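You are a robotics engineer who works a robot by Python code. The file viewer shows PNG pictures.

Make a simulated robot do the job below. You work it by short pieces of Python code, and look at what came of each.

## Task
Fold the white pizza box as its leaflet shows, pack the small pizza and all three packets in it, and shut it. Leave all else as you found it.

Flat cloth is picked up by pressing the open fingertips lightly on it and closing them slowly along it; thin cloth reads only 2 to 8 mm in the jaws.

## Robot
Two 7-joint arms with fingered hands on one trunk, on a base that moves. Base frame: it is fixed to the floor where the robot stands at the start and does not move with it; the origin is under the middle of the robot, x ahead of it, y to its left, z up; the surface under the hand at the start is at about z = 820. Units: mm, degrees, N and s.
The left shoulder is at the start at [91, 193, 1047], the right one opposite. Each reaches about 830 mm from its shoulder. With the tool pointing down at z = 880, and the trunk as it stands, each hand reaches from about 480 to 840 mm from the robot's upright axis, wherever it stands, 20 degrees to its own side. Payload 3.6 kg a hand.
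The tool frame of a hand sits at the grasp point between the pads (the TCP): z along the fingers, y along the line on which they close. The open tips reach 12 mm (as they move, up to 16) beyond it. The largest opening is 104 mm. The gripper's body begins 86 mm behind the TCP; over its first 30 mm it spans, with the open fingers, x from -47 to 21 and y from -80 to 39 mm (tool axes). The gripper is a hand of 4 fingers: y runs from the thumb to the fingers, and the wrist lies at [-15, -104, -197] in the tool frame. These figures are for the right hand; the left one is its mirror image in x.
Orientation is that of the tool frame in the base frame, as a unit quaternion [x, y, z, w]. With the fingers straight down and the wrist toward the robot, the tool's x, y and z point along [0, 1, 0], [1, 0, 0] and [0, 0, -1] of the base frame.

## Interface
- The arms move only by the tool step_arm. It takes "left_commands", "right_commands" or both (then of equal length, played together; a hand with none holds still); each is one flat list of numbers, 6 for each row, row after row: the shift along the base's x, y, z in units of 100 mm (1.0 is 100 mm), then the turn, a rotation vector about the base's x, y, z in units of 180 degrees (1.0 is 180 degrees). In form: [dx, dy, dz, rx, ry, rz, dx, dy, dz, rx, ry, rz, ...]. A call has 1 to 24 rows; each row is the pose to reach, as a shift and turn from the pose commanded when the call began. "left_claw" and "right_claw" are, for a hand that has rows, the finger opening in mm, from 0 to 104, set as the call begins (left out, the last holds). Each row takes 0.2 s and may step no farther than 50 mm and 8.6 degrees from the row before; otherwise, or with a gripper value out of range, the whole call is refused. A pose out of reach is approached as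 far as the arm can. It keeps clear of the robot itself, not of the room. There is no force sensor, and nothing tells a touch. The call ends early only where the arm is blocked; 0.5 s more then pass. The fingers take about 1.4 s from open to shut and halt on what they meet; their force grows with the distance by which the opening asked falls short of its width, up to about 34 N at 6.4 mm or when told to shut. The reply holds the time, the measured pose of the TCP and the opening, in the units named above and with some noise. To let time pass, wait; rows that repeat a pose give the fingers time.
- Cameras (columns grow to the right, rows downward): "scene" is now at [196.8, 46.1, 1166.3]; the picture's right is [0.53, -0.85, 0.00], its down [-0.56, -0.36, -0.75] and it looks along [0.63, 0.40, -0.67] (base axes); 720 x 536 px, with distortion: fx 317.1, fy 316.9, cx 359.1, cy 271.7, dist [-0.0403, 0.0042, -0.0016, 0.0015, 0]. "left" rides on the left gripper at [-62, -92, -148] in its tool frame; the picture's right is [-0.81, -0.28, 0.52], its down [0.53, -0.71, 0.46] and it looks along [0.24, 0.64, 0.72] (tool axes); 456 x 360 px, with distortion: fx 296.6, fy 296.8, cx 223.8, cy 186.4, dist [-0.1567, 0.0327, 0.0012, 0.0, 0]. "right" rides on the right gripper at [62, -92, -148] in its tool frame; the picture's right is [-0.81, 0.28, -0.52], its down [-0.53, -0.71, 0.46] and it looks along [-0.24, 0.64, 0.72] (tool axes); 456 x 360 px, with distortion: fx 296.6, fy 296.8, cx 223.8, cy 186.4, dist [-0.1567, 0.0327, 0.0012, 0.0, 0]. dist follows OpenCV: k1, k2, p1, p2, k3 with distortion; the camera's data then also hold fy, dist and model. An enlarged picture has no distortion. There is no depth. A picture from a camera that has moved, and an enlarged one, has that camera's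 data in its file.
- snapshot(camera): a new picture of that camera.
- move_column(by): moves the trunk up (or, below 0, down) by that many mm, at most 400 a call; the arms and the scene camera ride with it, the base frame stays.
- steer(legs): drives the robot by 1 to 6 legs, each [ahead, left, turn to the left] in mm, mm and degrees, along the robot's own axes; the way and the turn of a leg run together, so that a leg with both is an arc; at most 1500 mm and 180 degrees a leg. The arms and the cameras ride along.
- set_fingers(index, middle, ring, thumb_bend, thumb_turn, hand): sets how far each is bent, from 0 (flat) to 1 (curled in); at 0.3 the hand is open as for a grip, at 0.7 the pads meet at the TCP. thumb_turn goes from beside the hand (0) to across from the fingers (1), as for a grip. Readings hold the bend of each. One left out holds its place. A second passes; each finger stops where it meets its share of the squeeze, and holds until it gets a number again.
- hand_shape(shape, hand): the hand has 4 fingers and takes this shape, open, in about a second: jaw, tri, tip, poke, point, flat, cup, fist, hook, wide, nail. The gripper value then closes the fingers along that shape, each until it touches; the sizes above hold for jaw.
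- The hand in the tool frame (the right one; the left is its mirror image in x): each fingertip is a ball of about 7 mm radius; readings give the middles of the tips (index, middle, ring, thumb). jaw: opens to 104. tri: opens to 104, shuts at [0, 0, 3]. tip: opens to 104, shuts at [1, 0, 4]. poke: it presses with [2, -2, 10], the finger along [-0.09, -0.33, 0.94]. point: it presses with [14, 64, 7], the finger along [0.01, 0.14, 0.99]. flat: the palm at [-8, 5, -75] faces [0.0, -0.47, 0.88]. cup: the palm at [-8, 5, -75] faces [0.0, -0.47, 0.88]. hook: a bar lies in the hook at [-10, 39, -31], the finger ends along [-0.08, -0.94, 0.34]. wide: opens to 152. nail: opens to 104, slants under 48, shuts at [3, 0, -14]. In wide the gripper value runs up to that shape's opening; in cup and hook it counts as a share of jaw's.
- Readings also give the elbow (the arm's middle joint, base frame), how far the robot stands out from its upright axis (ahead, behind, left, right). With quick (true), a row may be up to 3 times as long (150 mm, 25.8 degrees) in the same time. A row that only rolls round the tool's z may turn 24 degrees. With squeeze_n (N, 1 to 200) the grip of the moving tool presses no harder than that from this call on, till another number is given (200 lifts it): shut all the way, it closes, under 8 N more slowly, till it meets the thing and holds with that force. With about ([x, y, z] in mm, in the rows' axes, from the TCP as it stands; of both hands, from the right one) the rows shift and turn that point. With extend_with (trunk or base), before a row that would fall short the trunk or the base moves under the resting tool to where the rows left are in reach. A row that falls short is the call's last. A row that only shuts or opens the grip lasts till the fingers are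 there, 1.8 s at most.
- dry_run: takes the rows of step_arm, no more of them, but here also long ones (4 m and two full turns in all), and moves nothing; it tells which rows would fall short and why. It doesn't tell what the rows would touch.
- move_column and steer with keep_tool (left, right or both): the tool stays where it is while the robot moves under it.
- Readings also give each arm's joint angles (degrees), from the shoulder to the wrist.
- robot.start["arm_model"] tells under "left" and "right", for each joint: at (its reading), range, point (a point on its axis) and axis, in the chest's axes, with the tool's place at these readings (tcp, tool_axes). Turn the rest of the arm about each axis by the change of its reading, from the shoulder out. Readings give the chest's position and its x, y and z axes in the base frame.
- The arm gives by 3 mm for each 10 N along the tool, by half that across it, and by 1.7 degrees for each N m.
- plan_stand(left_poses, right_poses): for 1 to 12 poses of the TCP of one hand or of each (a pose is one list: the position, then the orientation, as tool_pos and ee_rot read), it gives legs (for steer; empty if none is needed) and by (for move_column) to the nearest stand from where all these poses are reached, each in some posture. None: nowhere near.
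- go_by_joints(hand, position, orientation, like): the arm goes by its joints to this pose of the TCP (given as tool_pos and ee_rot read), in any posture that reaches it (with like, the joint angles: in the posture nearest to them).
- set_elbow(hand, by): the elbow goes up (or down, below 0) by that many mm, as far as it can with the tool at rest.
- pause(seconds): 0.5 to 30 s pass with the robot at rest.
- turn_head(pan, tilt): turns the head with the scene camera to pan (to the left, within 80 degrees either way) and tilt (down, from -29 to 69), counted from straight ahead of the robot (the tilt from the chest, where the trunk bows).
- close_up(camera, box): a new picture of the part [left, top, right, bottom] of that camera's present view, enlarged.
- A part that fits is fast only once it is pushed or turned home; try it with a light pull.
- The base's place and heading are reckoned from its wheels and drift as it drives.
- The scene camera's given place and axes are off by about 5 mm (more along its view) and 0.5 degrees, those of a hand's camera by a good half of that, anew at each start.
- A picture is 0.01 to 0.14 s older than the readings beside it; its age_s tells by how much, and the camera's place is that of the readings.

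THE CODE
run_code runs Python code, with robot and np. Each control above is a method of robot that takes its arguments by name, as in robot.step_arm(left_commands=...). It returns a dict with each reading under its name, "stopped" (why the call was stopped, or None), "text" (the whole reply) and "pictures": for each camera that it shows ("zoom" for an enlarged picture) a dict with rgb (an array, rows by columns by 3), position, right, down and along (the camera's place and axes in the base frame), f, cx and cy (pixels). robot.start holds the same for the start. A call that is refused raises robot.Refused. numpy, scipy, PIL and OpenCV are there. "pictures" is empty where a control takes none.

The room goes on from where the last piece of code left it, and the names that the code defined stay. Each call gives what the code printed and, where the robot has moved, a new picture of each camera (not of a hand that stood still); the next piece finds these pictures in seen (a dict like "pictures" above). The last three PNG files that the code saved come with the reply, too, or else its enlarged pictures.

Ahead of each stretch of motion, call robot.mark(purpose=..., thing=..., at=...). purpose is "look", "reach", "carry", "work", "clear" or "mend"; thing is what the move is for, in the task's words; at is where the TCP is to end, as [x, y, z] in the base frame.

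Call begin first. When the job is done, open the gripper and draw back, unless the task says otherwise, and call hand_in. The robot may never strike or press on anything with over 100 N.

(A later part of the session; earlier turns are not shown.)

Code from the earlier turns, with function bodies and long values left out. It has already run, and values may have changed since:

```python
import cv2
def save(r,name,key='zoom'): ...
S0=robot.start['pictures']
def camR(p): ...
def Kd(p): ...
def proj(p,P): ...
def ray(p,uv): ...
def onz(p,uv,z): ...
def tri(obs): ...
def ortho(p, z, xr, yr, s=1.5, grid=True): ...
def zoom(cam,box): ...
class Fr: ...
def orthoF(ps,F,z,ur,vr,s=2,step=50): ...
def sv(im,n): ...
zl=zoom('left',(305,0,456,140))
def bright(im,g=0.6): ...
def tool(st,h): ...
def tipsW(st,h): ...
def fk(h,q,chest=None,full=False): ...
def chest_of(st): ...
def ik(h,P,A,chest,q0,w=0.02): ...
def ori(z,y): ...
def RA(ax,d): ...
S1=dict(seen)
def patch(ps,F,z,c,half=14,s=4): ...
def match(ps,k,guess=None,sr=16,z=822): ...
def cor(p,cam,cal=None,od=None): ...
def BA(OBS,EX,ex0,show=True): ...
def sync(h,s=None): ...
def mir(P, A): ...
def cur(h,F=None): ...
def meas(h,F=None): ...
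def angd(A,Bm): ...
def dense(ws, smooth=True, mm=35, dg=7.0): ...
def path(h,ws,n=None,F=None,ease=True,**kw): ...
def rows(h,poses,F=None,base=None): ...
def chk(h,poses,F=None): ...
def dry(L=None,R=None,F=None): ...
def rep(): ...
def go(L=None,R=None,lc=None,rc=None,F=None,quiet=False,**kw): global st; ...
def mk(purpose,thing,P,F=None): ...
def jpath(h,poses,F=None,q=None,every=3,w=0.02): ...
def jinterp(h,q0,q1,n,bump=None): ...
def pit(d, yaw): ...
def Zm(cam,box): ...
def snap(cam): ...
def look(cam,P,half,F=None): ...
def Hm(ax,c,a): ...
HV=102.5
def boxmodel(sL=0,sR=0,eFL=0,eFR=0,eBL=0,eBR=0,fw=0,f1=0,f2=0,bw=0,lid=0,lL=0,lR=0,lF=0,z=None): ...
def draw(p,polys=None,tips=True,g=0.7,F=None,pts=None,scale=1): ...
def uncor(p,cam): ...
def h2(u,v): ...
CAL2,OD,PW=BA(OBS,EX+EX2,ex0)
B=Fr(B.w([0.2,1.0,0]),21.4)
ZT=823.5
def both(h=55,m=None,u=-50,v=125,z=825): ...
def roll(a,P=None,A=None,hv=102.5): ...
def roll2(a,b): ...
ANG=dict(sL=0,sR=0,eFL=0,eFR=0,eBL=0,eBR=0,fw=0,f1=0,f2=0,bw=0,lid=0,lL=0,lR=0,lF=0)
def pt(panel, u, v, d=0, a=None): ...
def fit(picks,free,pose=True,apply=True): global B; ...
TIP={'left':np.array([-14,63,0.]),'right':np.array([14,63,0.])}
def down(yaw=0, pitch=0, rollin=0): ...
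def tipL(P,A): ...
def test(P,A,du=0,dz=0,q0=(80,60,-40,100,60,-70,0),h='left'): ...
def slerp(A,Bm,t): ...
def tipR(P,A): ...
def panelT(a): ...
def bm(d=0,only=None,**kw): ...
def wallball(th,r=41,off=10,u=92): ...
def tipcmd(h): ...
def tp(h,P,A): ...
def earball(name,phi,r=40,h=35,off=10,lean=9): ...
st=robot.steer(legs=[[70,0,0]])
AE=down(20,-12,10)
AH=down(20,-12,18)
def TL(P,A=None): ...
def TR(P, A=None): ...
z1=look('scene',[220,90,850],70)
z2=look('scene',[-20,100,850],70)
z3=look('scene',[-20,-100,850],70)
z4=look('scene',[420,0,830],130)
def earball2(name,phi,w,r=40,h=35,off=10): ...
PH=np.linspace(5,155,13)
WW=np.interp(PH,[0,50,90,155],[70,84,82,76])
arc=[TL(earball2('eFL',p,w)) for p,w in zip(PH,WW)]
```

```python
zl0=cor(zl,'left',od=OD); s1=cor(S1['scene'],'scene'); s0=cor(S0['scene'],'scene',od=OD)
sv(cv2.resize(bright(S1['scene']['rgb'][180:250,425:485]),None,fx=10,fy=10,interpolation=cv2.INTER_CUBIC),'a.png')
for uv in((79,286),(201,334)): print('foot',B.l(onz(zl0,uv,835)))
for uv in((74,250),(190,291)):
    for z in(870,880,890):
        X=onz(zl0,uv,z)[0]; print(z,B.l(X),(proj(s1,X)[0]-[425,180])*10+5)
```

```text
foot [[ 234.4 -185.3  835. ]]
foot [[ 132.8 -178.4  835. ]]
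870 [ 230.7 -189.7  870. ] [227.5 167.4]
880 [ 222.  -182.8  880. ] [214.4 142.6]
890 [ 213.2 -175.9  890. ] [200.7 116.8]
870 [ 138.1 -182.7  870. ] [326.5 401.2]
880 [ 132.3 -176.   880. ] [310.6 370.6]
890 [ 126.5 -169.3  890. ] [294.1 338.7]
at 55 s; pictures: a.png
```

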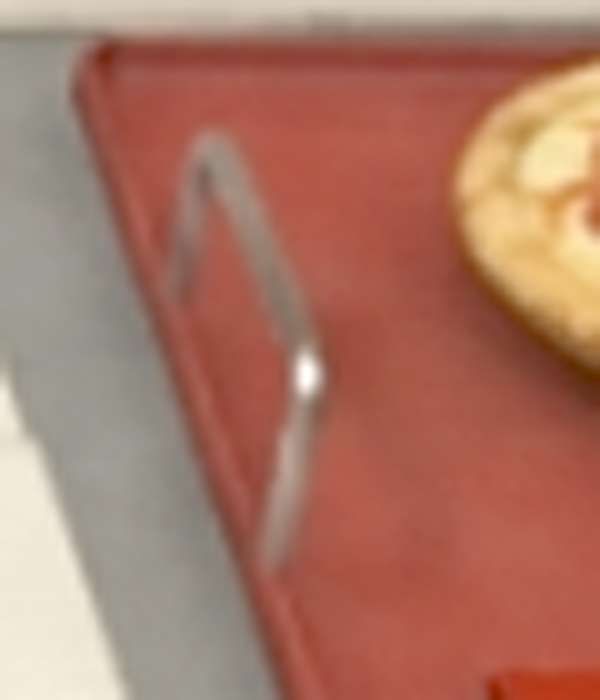

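```python
back=[TL(earball2('eFL',p,w)) for p,w in zip((130,105,80,62),(80,84,85,84))]
mk('clear','white pizza box: front left ear',back[-1][0])
go(back,None,quiet=True)
p0=tipcmd('left')
Lp=path('left',[TL(p0+[-4,-6,22]),TL(p0+[15,-18,48]),TL((105,30,885),AH),TL((120,28,850),AH),TL((120,28,ZT+3),AH)],n=14)
A2=down(0,-18,5)
Rp=path('right',[TR((125,-32,870),AH),TR((170,-80,915),slerp(AH,A2,0.5)),TR((246,-127,905),A2),TR((250,-128,858),A2)],n=14)
PH=np.linspace(0,155,13); WW=np.interp(PH,[0,50,90,155],[77,85,83,77])
arcR=[TR(earball2('eBR',p,w,h=np.interp(p,[0,60],[38,35])),slerp(A2,AE,min(1,p/120))) for p,w in zip(PH,WW)]
dry(Lp+[Lp[-1]]*10,Rp+arcR[3:])
mk('reach','white pizza box: floor and back right ear',Rp[-1][0])
go(Lp,Rp)
print([B.l(tipsW(st,h))[0] for h in('left','right')])
sv(np.hstack([draw(look('scene',[0,80,850],70),bm(eFL=75,sL=72)),draw(look('scene',[220,-130,850],70),bm())]),'a.png')
```

```text
every row is in reach
left fingertips at the last pose, as now bent (base frame): [[441.0, 379.0, 827.0], [376.0, 417.0, 881.0], [374.0, 432.0, 881.0], [413.0, 383.0, 856.0]]
right fingertips at the last pose, as now bent (base frame): [[542.0, 298.0, 865.0], [523.0, 232.0, 927.0], [533.0, 219.0, 930.0], [523.0, 279.0, 896.0]]
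left P [ 66.7  66.2 830.7] err [-0.2  1.6  2.3] 0.4 w 0.2 q [ 74  29 -41  99  50 -77  31] el [-191.  352.  930.]
right P [ 191.5 -141.8  878.9] err [1.4 1.8 2.7] 0.4 w 0.0 q [107  15 -54  43  56 -80  17] el [-129. -235. 1063.]
[array([119.3,  28.6, 829.9]), array([ 250.5, -127.8,  861. ])]
at 59 s; pictures: scene, right, left, a.png
```

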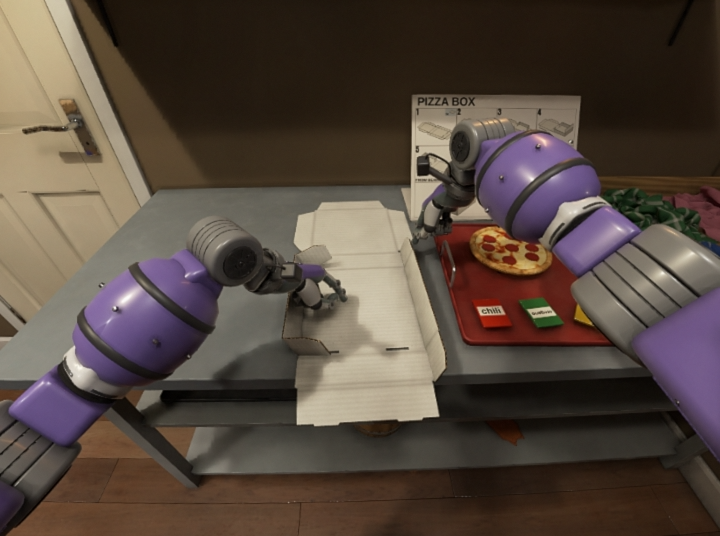

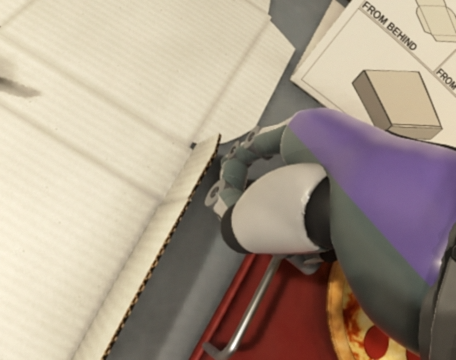

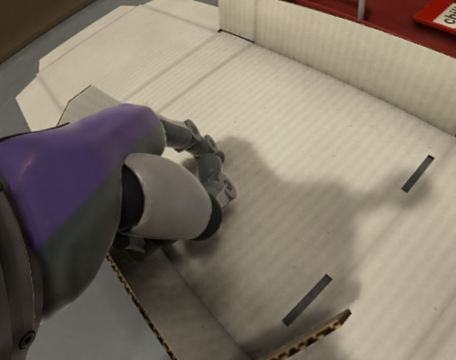

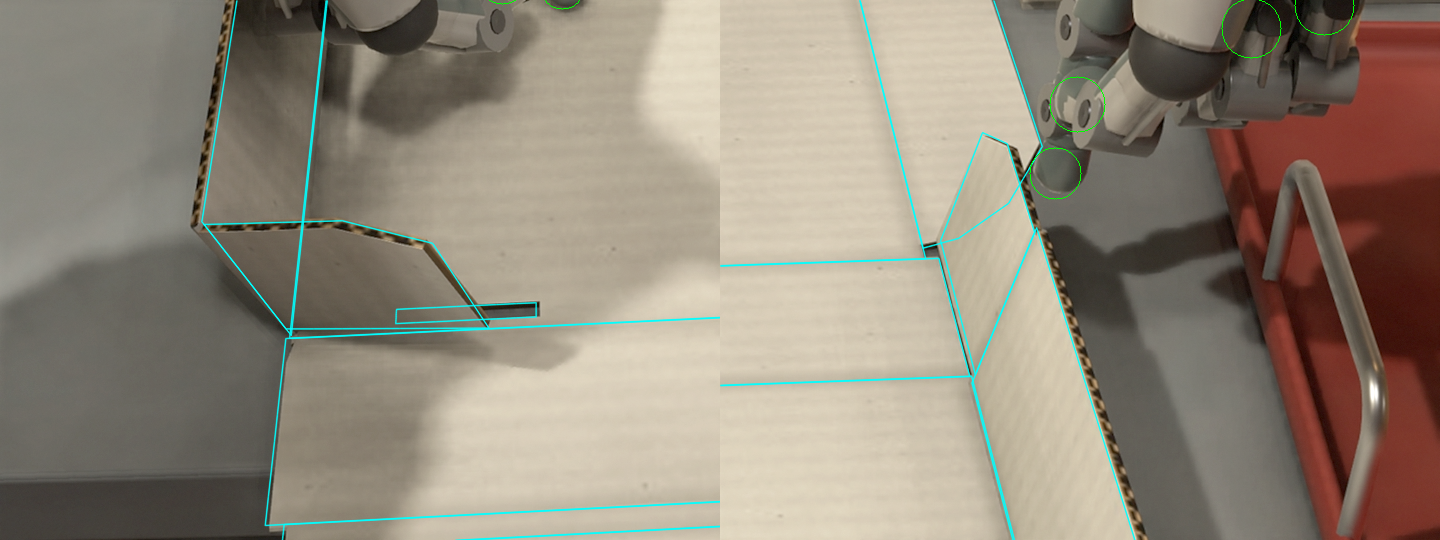

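```python
ANG.update(eFL=75,sL=72)
dz=np.array([0,0,-2.])
arcR=[TR(earball2('eBR',p,w,h=np.interp(p,[0,60],[38,35]))+dz,slerp(A2,AE,min(1,p/120))) for p,w in zip(PH,WW)]
mk('work','white pizza box: back right ear',arcR[-1][0])
go(None,arcR)
sv(draw(look('scene',[200,-90,850],70),bm(eBR=148,sR=74)),'b.png')
back=[TR(earball2('eBR',p,w)+dz) for p,w in zip((130,105,80,64),(80,84,85,84))]
go(None,back,quiet=True)
p0=tipcmd('right')
Rp=path('right',[TR(p0+[4,4,22]),TR(p0+[0,0,46]),TR((70,-112,914)),TR((-34,-132,890)),TR((-38,-129,853))],n=16)
mk('reach','white pizza box: front right ear',Rp[-1][0])
go(None,Rp)
sv(np.hstack([draw(look('scene',[220,-90,850],70),bm(eBR=76)),draw(look('scene',[-20,-100,850],70),bm())]),'a.png')
```

```text
left P [ 66.7  65.9 830.7] err [-0.2  1.3  2.3] 0.7 w 0.2 q [ 74  29 -41 100  50 -77  31] el [-191.  351.  931.]
right P [ 126.3 -119.8  867.8] err [ 1.1  1.5 -0.2] 0.2 w 96.2 q [ 93  31 -50  78  63 -77  13] el [-181. -314. 1006.]
left P [ 66.8  65.8 830.5] err [-0.   1.2  2.1] 0.5 w 96.1 q [ 74  29 -41  99  50 -77  31] el [-191.  351.  932.]
right P [ -91.  -164.1  862.1] err [0.1 0.8 2.1] 0.2 w 96.2 q [ 67  66 -41 132  66 -72  35] el [-340. -442. 1022.]
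at 68 s; pictures: scene, right, left, b.png, a.png
```

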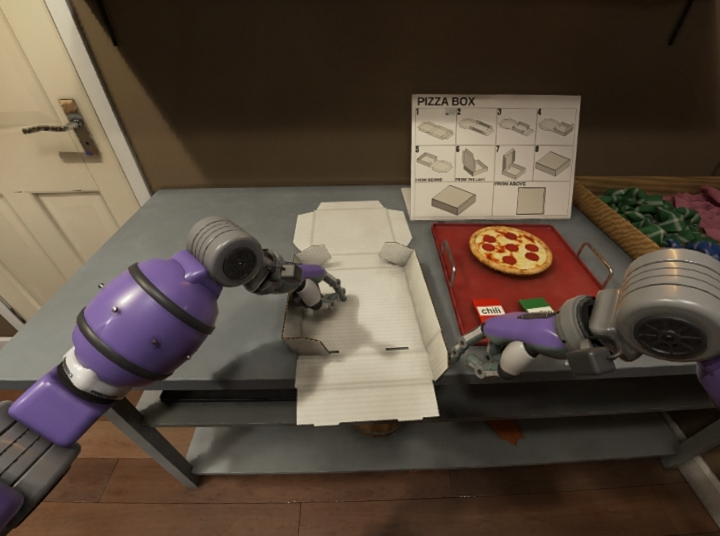

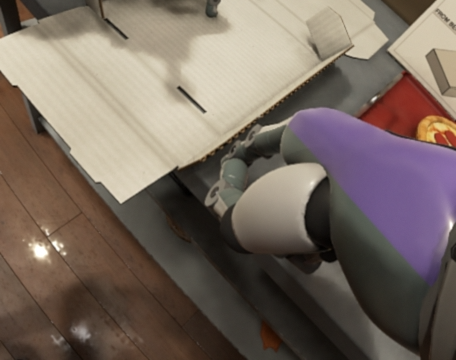

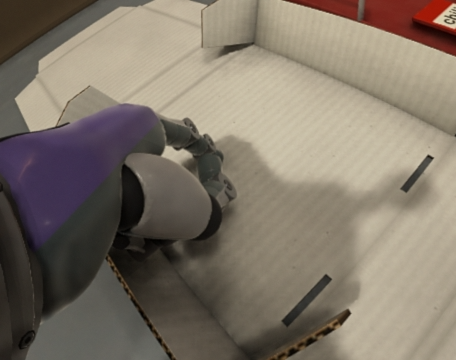

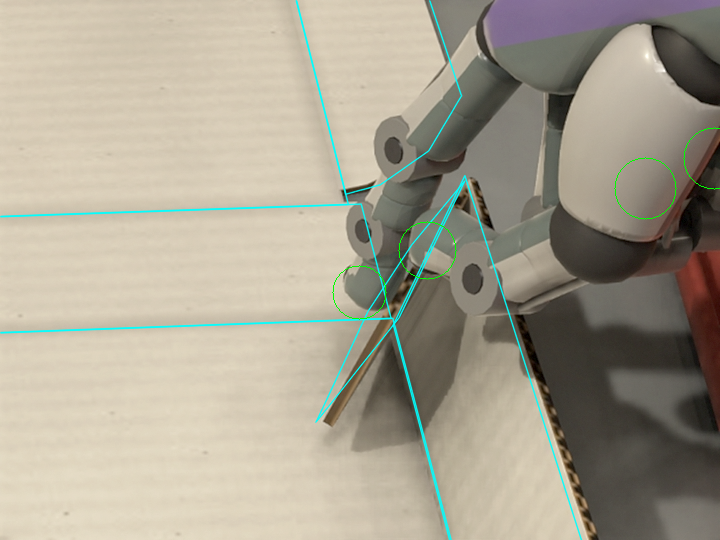

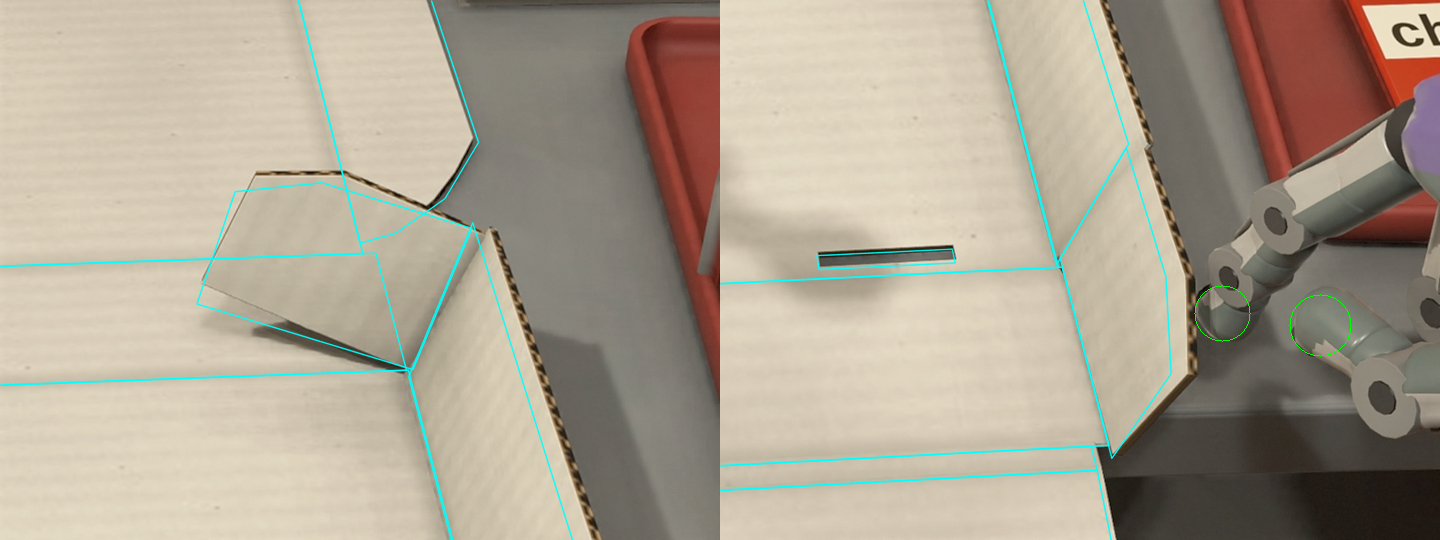

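```python
ANG.update(eBR=73,sR=71)
PH=np.linspace(5,158,13); WW=np.interp(PH,[0,50,90,158],[72,84,82,75])
arcR=[TR(earball2('eFR',p,w)+dz) for p,w in zip(PH,WW)]
mk('work','white pizza box: front right ear',arcR[-1][0])
go(None,arcR)
sv(draw(look('scene',[20,-90,850],70),bm(eFR=150,sR=72)),'b.png')
back=[TR(earball2('eFR',p,w)+dz) for p,w in zip((130,105,80,60),(80,84,85,84))]
go(None,back)
z1=look('scene',[-10,-70,850],70); z2=look('scene',[-10,70,850],70)
sv(np.hstack([draw(z2,bm(eFR=76)),draw(z1,bm(eFR=76))]),'a.png')
```

```text
left P [ 66.7  66.3 830.7] err [-0.2  1.7  2.3] 0.7 w 96.1 q [ 74  29 -41  99  50 -76  31] el [-191.  351.  932.]
right P [ -18.5 -123.9  869.6] err [0.1 0.5 1.4] 0.1 w 0.1 q [ 79  50 -46 118  63 -80  32] el [-268. -392.  991.]
left P [ 66.8  66.  830.8] err [-0.1  1.4  2.4] 0.7 w 0.0 q [ 74  29 -41  99  50 -76  31] el [-191.  351.  932.]
right P [ -79.4 -113.5  867.8] err [ 1.2 -0.9  1.7] 0.2 w 0.1 q [ 73  55 -45 132  60 -81  41] el [-293. -410.  991.]
at 72 s; pictures: scene, right, left, b.png, a.png
```

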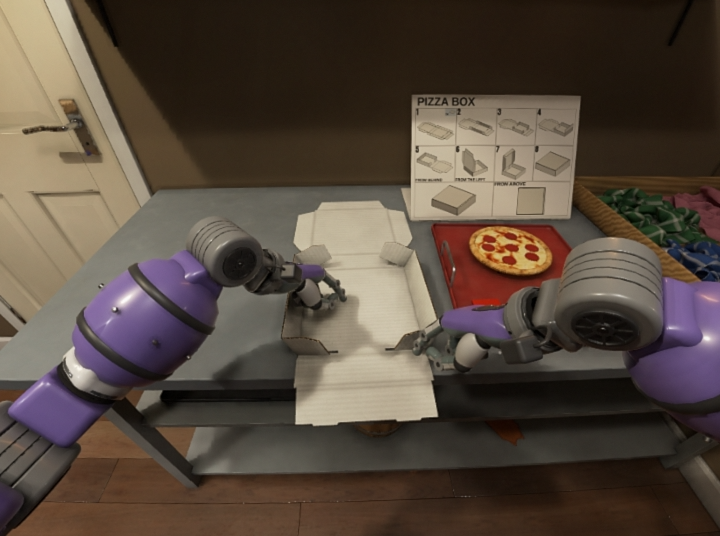

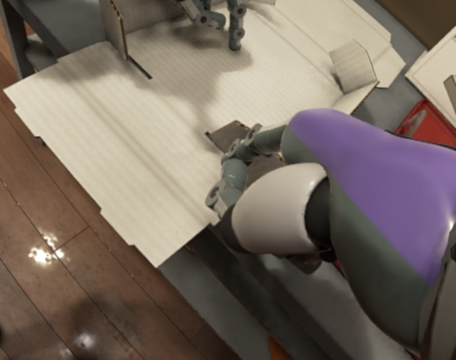

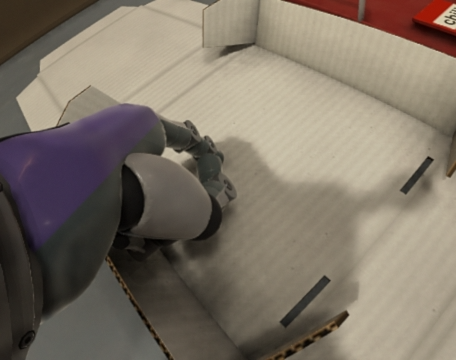

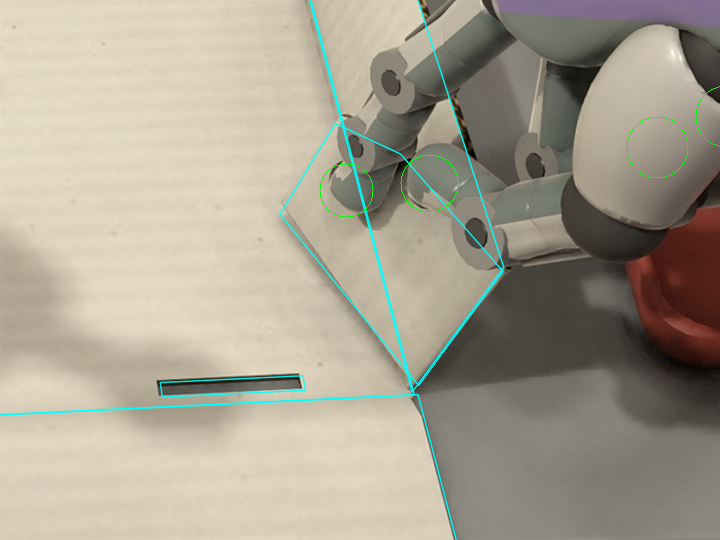

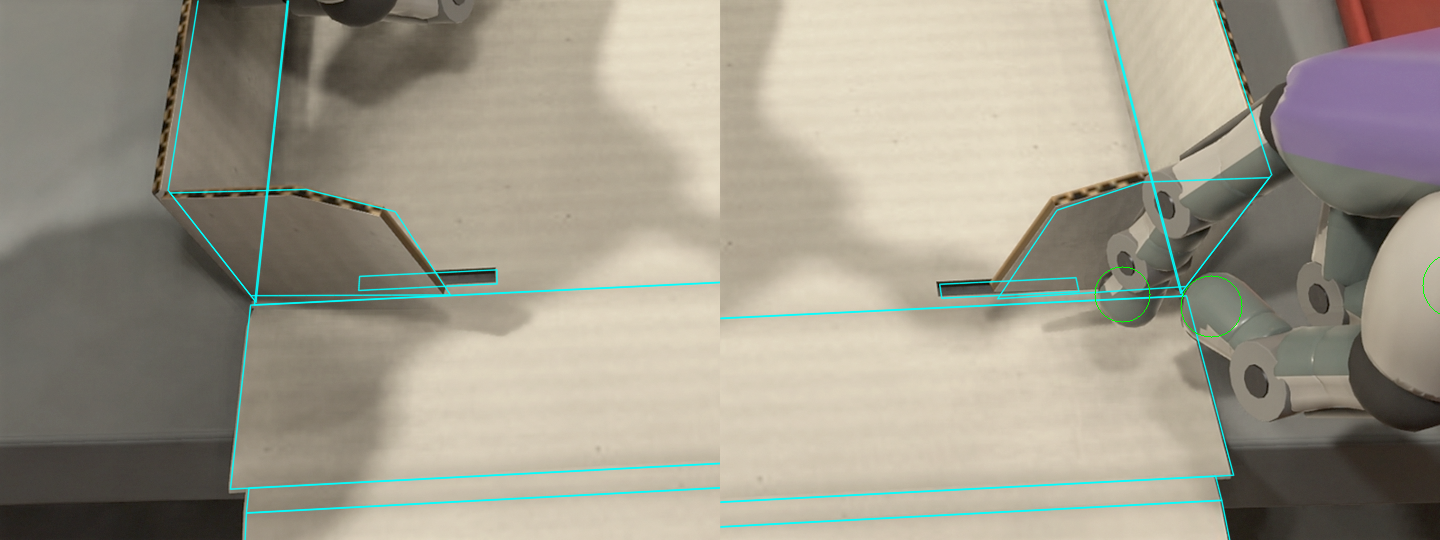

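```python
ANG.update(eFR=80,sR=71)
def RO(p,yaw):  # right hand, pointing ahead, pitched down p, yawed inward (to the left)
    return RA([0,0,1],yaw)@RA([0,1,0],p)@ori([1,0,0],[0,0,1])
def MID(w): return np.array([-11,w/2+7.3,4.])
def FP(u,v,z,p,yaw,w=104):
    A=RO(p,yaw); return np.array([u,v,ZT+z])-A@MID(w),A
AR=cur('right')[1]; Ast=RO(10,55); S_=FP(-90,-55,-28,10,55)
p0=tipcmd('right')
Rp=path('right',[tp('right',p0+[-25,-25,18],slerp(AR,Ast,0.15)),tp('right',(-105,-135,845),slerp(AR,Ast,0.62)),tp('right',(-112,-110,797),slerp(AR,Ast,0.93)),S_],n=20)
lift=[FP(-90,-50,5,15,46),FP(-78,-42,45,25,33),FP(-52,-33,73,38,19),FP(-20,-25,88,50,7),FP(5,-23,90,56,0)]
rest=[FP(30,-23,78,60,0,50),FP(42,-23,58,62,0,48),FP(39,-23,33,85,0,36),FP(23,-23,24,90,0,20)]
print(chk('right',Rp)); dry(None,Rp[1::2]+lift+rest)
jpath('right',Rp[1::2]+lift+rest,every=1)
for P,A in Rp: print((P+A@TIP['right']).round(),(P+A@[-26,15,-30]).round(),(P+A@[18,31,-27]).round())
```

```text
[24.1  5.6]
every row is in reach
right fingertips at the last pose, as now bent (base frame): [[407.0, 335.0, 853.0], [352.0, 285.0, 910.0], [356.0, 270.0, 916.0], [376.0, 325.0, 880.0]]
0 [ 64.  67. -41. 138.  60. -64.  39.] 0.0 0.0 [-348. -443. 1020.]
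1 [ 56.  81. -42. 141.  56. -41.  39.] 0.0 0.0 [-394. -465. 1070.]
2 [ 50.  91. -50. 140.  33. -16.  52.] 0.0 0.0 [-419. -471. 1112.]
3 [ 43.  92. -56. 135.  96.  11. -21.] 0.1 0.0 [-424. -471. 1116.]
4 [ 40.  88. -62. 125.  59.  28.   4.] 0.0 0.0 [-423. -469. 1087.]
5 [ 39.  80. -66. 113.  45.  43.  10.] 0.0 0.0 [-419. -460. 1043.]
6 [ 41.  68. -69.  98.  36.  56.  13.] 0.0 0.0 [-407. -438.  984.]
7 [ 43.  56. -70.  83.  30.  69.  14.] 0.0 0.0 [-390. -405.  934.]
8 [ 44.  50. -70.  78.  28.  73.  13.] 0.0 0.0 [-379. -381.  908.]
9 [ 45.  44. -71.  77.  26.  72.  10.] 0.0 0.0 [-370. -357.  887.]
10 [ 37.  51. -65.  97.  36.  57.  -5.] 0.0 0.0 [-403. -385.  909.]
11 [ 24.  54. -52. 121.  62.  37. -37.] 0.0 0.0 [-447. -395.  920.]
12 [ 35.  51. -62. 139. 117.  50. -93.] 0.0 0.0 [-412. -386.  909.]
13 [  45.   35.  -63.  143.  142.   76. -119.] 2.6 0.4 [-357. -318.  863.]
14 [  50.   24.  -59.  140.  148.   89. -126.] 0.0 0.0 [-321. -268.  849.]
15 [  57.   21.  -53.  133.  160.   89. -129.] 0.0 0.0 [-286. -257.  861.]
16 [  57.   21.  -52.  129.  162.   86. -128.] 0.0 0.0 [-285. -257.  861.]
17 [  49.  -11.  -23.  120.  163.  100. -169.] 0.0 0.0 [-303.  -92.  842.]
18 [  50.  -13.  -21.  118.  163.  104. -170.] 0.0 0.0 [-298.  -83.  846.]
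[-35. -85. 865.] [ -60. -144.  892.] [-62. -97. 895.]
[-43. -93. 871.] [ -69. -154.  893.] [ -72. -107.  898.]
[ -51. -100.  876.] [ -77. -162.  894.] [ -81. -116.  901.]
[ -57. -105.  880.] [ -83. -168.  894.] [ -89. -122.  902.]
[ -64. -110.  881.] [ -90. -174.  890.] [ -96. -129.  901.]
[ -71. -115.  880.] [ -96. -180.  884.] [-104. -135.  896.]
[ -78. -120.  876.] [-102. -185.  875.] [-112. -141.  888.]
[ -85. -124.  870.] [-107. -190.  863.] [-120. -147.  878.]
[ -92. -128.  862.] [-112. -194.  851.] [-127. -152.  867.]
[ -98. -132.  854.] [-116. -197.  838.] [-132. -156.  855.]
[-104. -134.  847.] [-118. -199.  826.] [-137. -160.  843.]
[-108. -135.  839.] [-119. -199.  814.] [-140. -161.  831.]
[-109. -134.  827.] [-117. -196.  798.] [-140. -159.  816.]
[-110. -129.  815.] [-114. -190.  782.] [-139. -155.  800.]
[-110. -123.  804.] [-110. -182.  769.] [-138. -149.  786.]
[-111. -115.  798.] [-107. -173.  760.] [-137. -141.  777.]
[-112. -106.  797.] [-105. -163.  757.] [-136. -131.  773.]
[-112.  -89.  798.] [-104. -144.  757.] [-135. -113.  773.]
[-112.  -66.  798.] [-102. -121.  757.] [-135.  -91.  773.]
[-112.  -43.  800.] [-101.  -97.  758.] [-134.  -67.  773.]
at 72 s; pictures: scene
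```

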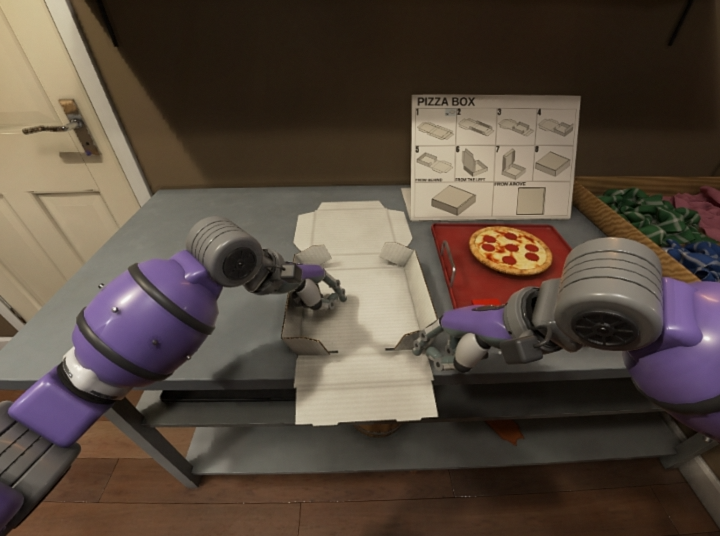

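```python
S_=FP(-86,-55,-28,10,55)
Rp=path('right',[tp('right',p0+[-25,-25,18],slerp(AR,Ast,0.15)),tp('right',(-105,-135,845),slerp(AR,Ast,0.62)),tp('right',(-110,-110,797),slerp(AR,Ast,0.93)),S_],n=18)
print(chk('right',Rp))
mk('reach','white pizza box: front wall',S_[0])
if go(None,Rp):
    st=robot.hand_shape(shape='jaw',hand='right')
rep(); print(st['right_fingertips'],B.l(tipsW(st,'right')))
sv(draw(look('scene',[-50,-20,830],110),bm()),'a.png')
lift=[FP(-87,-50,5,15,46),FP(-76,-42,45,25,33),FP(-52,-33,73,38,19),FP(-20,-25,88,50,7),FP(2,-23,90,56,0)]
Rl=path('right',lift,n=16); dry(None,Rl+rest)
```

```text
[26.8  6.2]
left P [ 66.9  66.2 831.1] err [0.  1.6 2.7] 0.7 w 0.0 q [ 74  29 -41 100  50 -77  31] el [-191.  351.  932.]
right P [-100.4  -58.4  742.3] err [2.8 1.9 4.5] 0.4 w 0.1 q [  20    6    5   77  132  -81 -122] el [-458. -189.  814.]
left P [ 66.8  65.9 830.4] err [-0.1  1.3  2. ] 0.5 w 96.1 q [ 74  29 -41  99  50 -77  31] el [-191.  351.  932.]
right P [-101.2  -58.9  740.9] err [2.  1.5 3.1] 0.4 w 95.0 q [  20    6    6   77  132  -81 -122] el [-457. -188.  816.]
[[5.8, 56.3, 3.7], [-10.4, 53.1, 4.9], [-27.8, 52.6, 1.5], [1.2, -55.4, 2.3]] [[ -98.5  -44.5  795.7]
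 [ -84.9  -53.3  792.4]
 [ -72.6  -66.1  792.6]
 [-106.1  -64.3  685.9]]
every row is in reach
right fingertips at the last pose, as now bent (base frame): [[403.0, 324.0, 849.0], [411.0, 310.0, 849.0], [420.0, 295.0, 853.0], [301.0, 273.0, 851.0]]
at 78 s; pictures: scene, right, left, a.png
```

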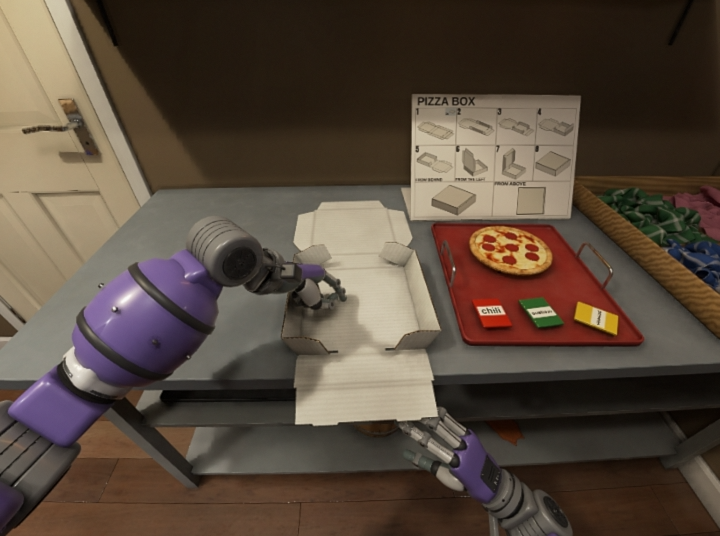

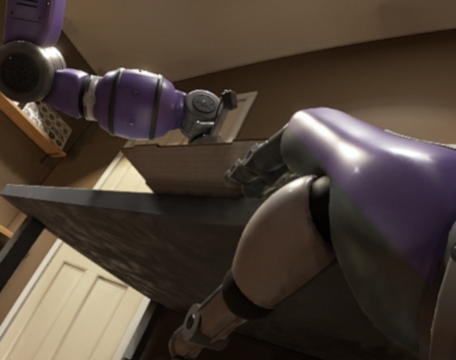

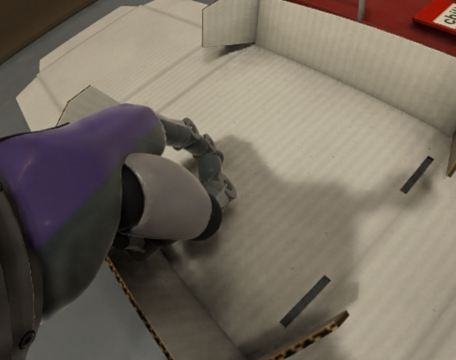

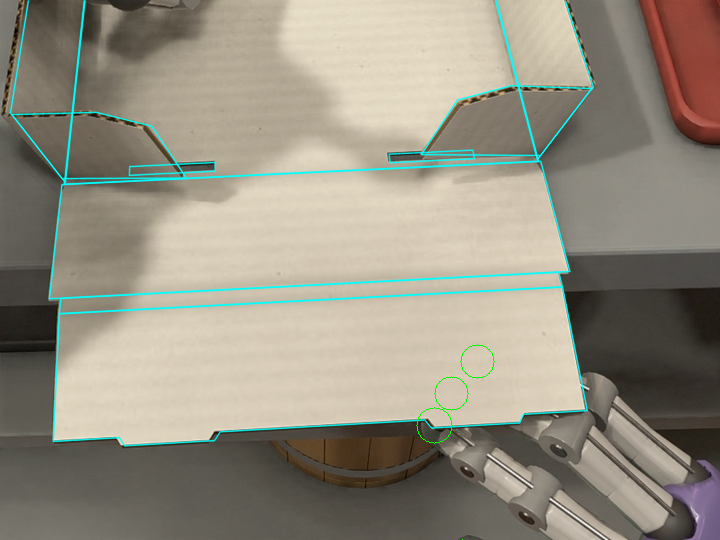

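```python
mk('work','white pizza box: front wall',Rl[-1][0])
go(None,Rl[:11],rc=104)
print(B.l(tipsW(st,'right'))-[0,0,ZT])
sv(draw(look('scene',[-10,0,860],120),bm(fw=55,f1=15,f2=10)),'a.png')
sv(draw(look('left',[-10,-20,870],90),bm(fw=55,f1=15,f2=10),scale=2),'b.png')
```

```text
left P [ 67.2  65.5 830.9] err [0.3 0.9 2.5] 0.8 w 0.0 q [ 74  29 -41 100  50 -76  31] el [-191.  351.  932.]
right P [-86.7 -30.8 860.2] err [ 0.7  0.2 -0.3] 0.3 w 102.9 q [  18   35  -40  141  134   41 -122] el [-479. -317.  858.]
[[ -49.4  -14.9   76.4]
 [ -43.1  -31.2   78.5]
 [ -40.5  -46.5   82.6]
 [-124.1  -41.2   -9.2]]
at 81 s; pictures: scene, right, left, a.png, b.png
```

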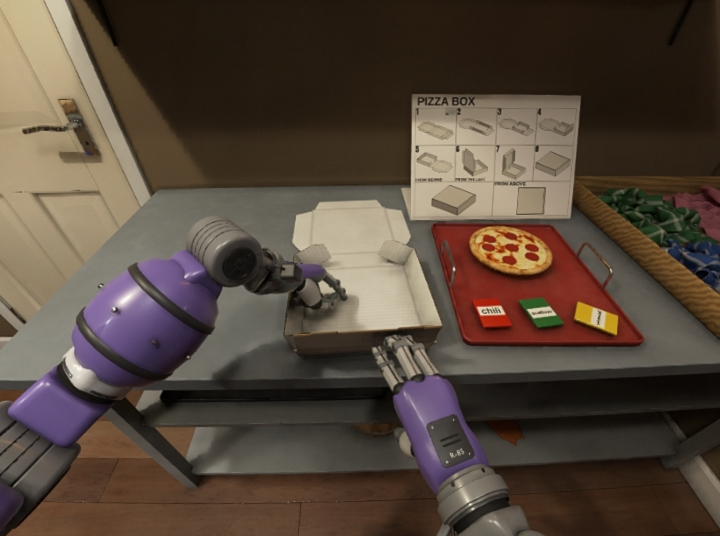

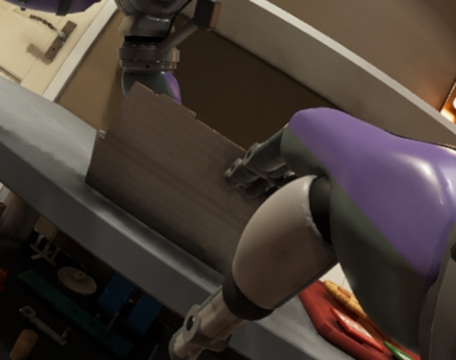

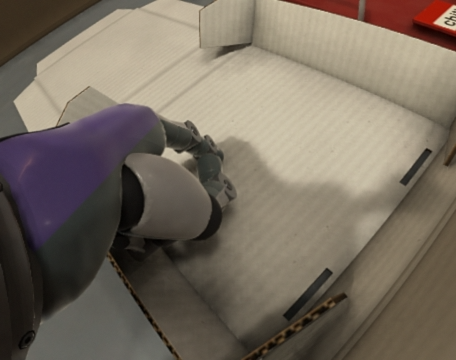

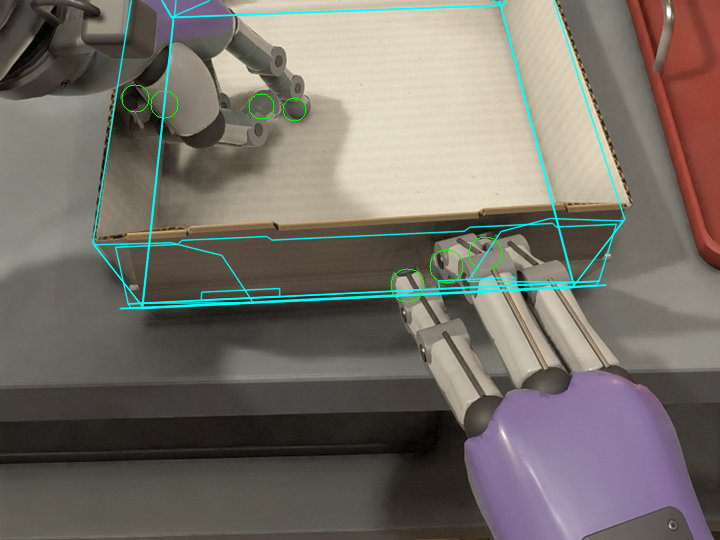

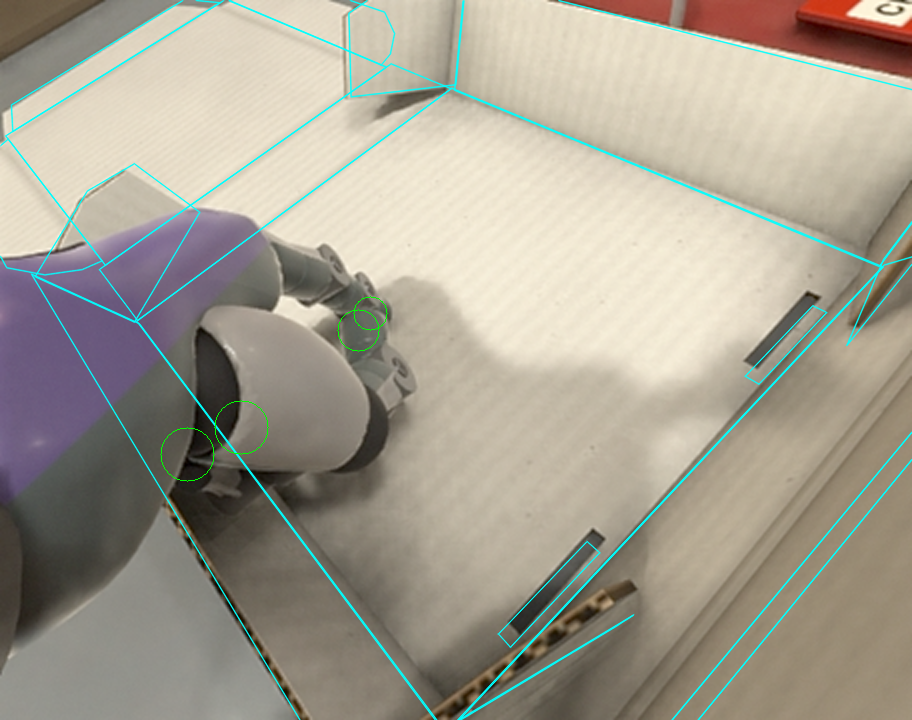

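```python
lift2=[FP(-20,-22,88,50,7),FP(2,-16,90,56,0)]
Rl=path('right',lift2,n=6)
PL,AL=cur('left')
dry([(PL+[0,0,-2],AL)]*10,Rl+rest)
go([(PL+[0,0,-2],AL)],Rl)
print(B.l(tipsW(st,'right'))-[0,0,ZT])
z1=look('scene',[20,0,880],120); z2=look('right',[-10,30,870],90); z3=look('left',[10,-20,870],90); z4=look('scene',[420,0,830],130)
sv(np.hstack([draw(z1,tips=False),draw(z4,bm(),tips=False)]),'a.png')
sv(np.hstack([draw(z3,scale=2,tips=False),draw(z2,scale=2,tips=False)]),'b.png')
```

```text
every row is in reach
left fingertips at the last pose, as now bent (base frame): [[443.0, 379.0, 825.0], [376.0, 417.0, 879.0], [374.0, 432.0, 879.0], [413.0, 383.0, 854.0]]
right fingertips at the last pose, as now bent (base frame): [[404.0, 325.0, 849.0], [413.0, 310.0, 849.0], [421.0, 296.0, 853.0], [300.0, 272.0, 851.0]]
left P [ 67.3  64.9 829.7] err [0.4 0.3 3.3] 1.1 w 0.0 q [ 74  29 -41  99  50 -76  30] el [-190.  351.  931.]
right P [-51.   -5.4 886.6] err [-1.6 -0.4  2.9] 0.3 w 102.4 q [  35   12  -48  140  143   80 -142] el [-386. -202.  816.]
[[  -2.3    0.3   91.6]
 [  -1.5  -16.    93. ]
 [  -0.6  -32.5   97.8]
 [-100.    -5.7   28.2]]
at 82 s; pictures: scene, right, a.png, b.png
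```

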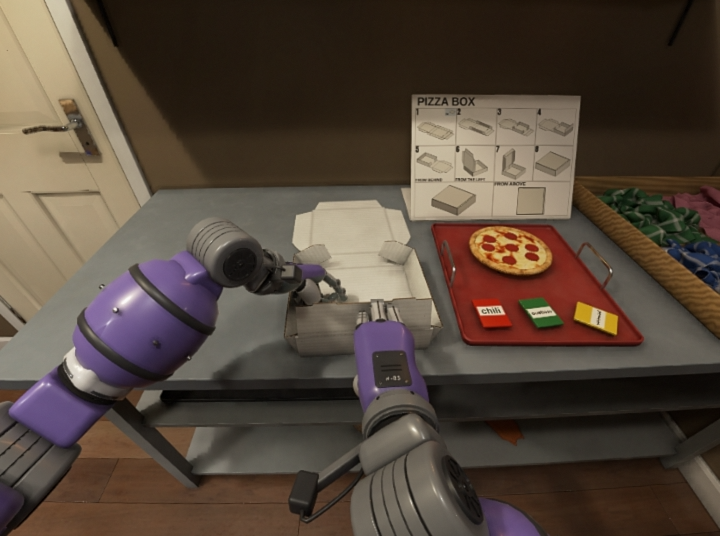

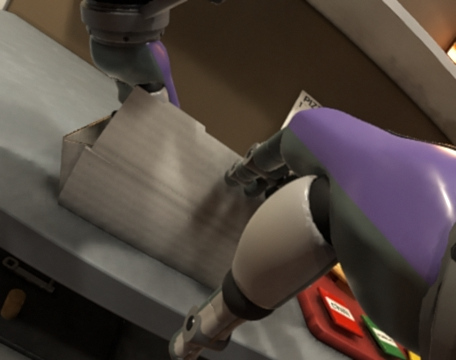

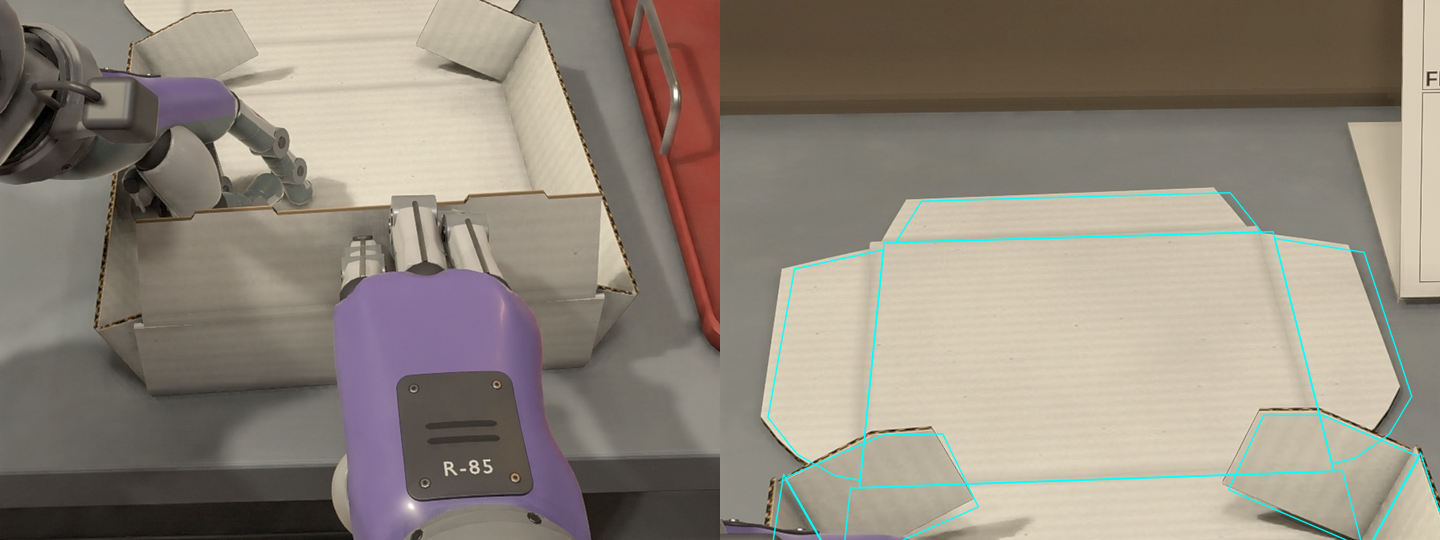

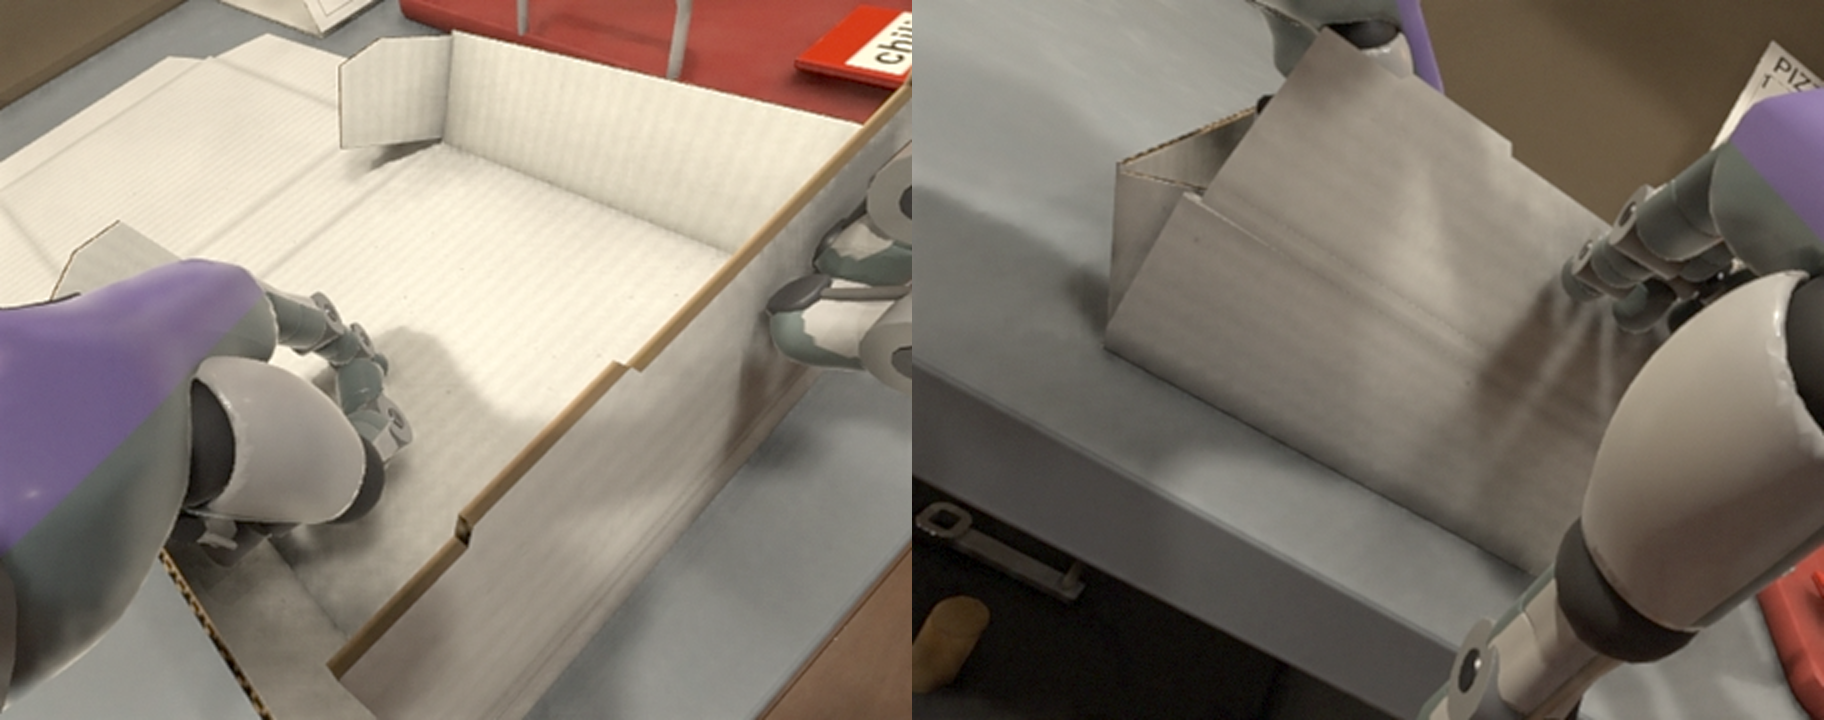

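```python
ANG.update(fw=92,f1=5,f2=5)
fit([(z4,(186,200),('lF',512,81)),(z4,(494,188),('lF',512,-81)),(z4,(61,269),('lL',445.5,141)),(z4,(628,245),('lR',445.5,-141)),
     (z1,(136,222),('f2',-108.5,96.5,3)),(z1,(601,197),('f2',-108.5,-96.5,3)),(z1,(135,328),('fw',-53,103.5,3)),(z1,(604,298),('fw',-53,-103.5,3)),
     (z1,(97,327),('sL',1,153.5,1.5)),(z1,(636,292),('sR',1,-153.5,1.5)),(z1,(132,44),('sL',210.5,153.5,1.5)),(z1,(542,24),('sR',210.5,-153.5,1.5)),
     (z2,(137,98.5),('fw',-53,103.5,3)),(z2,(206,14),('f2',-108.5,96.5,3)),(z2,(103,81),('sL',1,153.5,1.5)),(z3,(165,333),('f2',-108.5,96.5,0))],['sL','sR','fw','f1','f2'])
print(B.l(tipsW(st,'right'))-[0,0,ZT],B.l(tipsW(st,'left'))-[0,0,ZT],B.ang)
sv(draw(z1,bm(3)),'a.png'); sv(np.hstack([draw(z3,bm(3),scale=2),draw(z2,bm(3),scale=2)]),'b.png')
```

```text
shift [ 2.9 -4.2  1.4] {'sL': np.float64(69.7), 'sR': np.float64(70.9), 'fw': np.float64(87.8), 'f1': np.float64(-33.6), 'f2': np.float64(52.2)} res [0.3 0.3 0.3 0.8 1.3 1.4 0.8 1.7 1.4 1.8 1.7 2.3 2.9 0.4 1.  1.5]
[[  -5.1    4.6   91.6]
 [  -4.6  -11.8   93. ]
 [  -4.1  -28.3   97.8]
 [-102.9    0.9   28.2]] [[118.1  29.7   6.2]
 [ 74.2  92.7  58.1]
 [ 78.2 106.9  58.9]
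 [ 92.8  46.4  34.6]] 25.068119444682708
at 82 s; pictures: a.png, b.png
```

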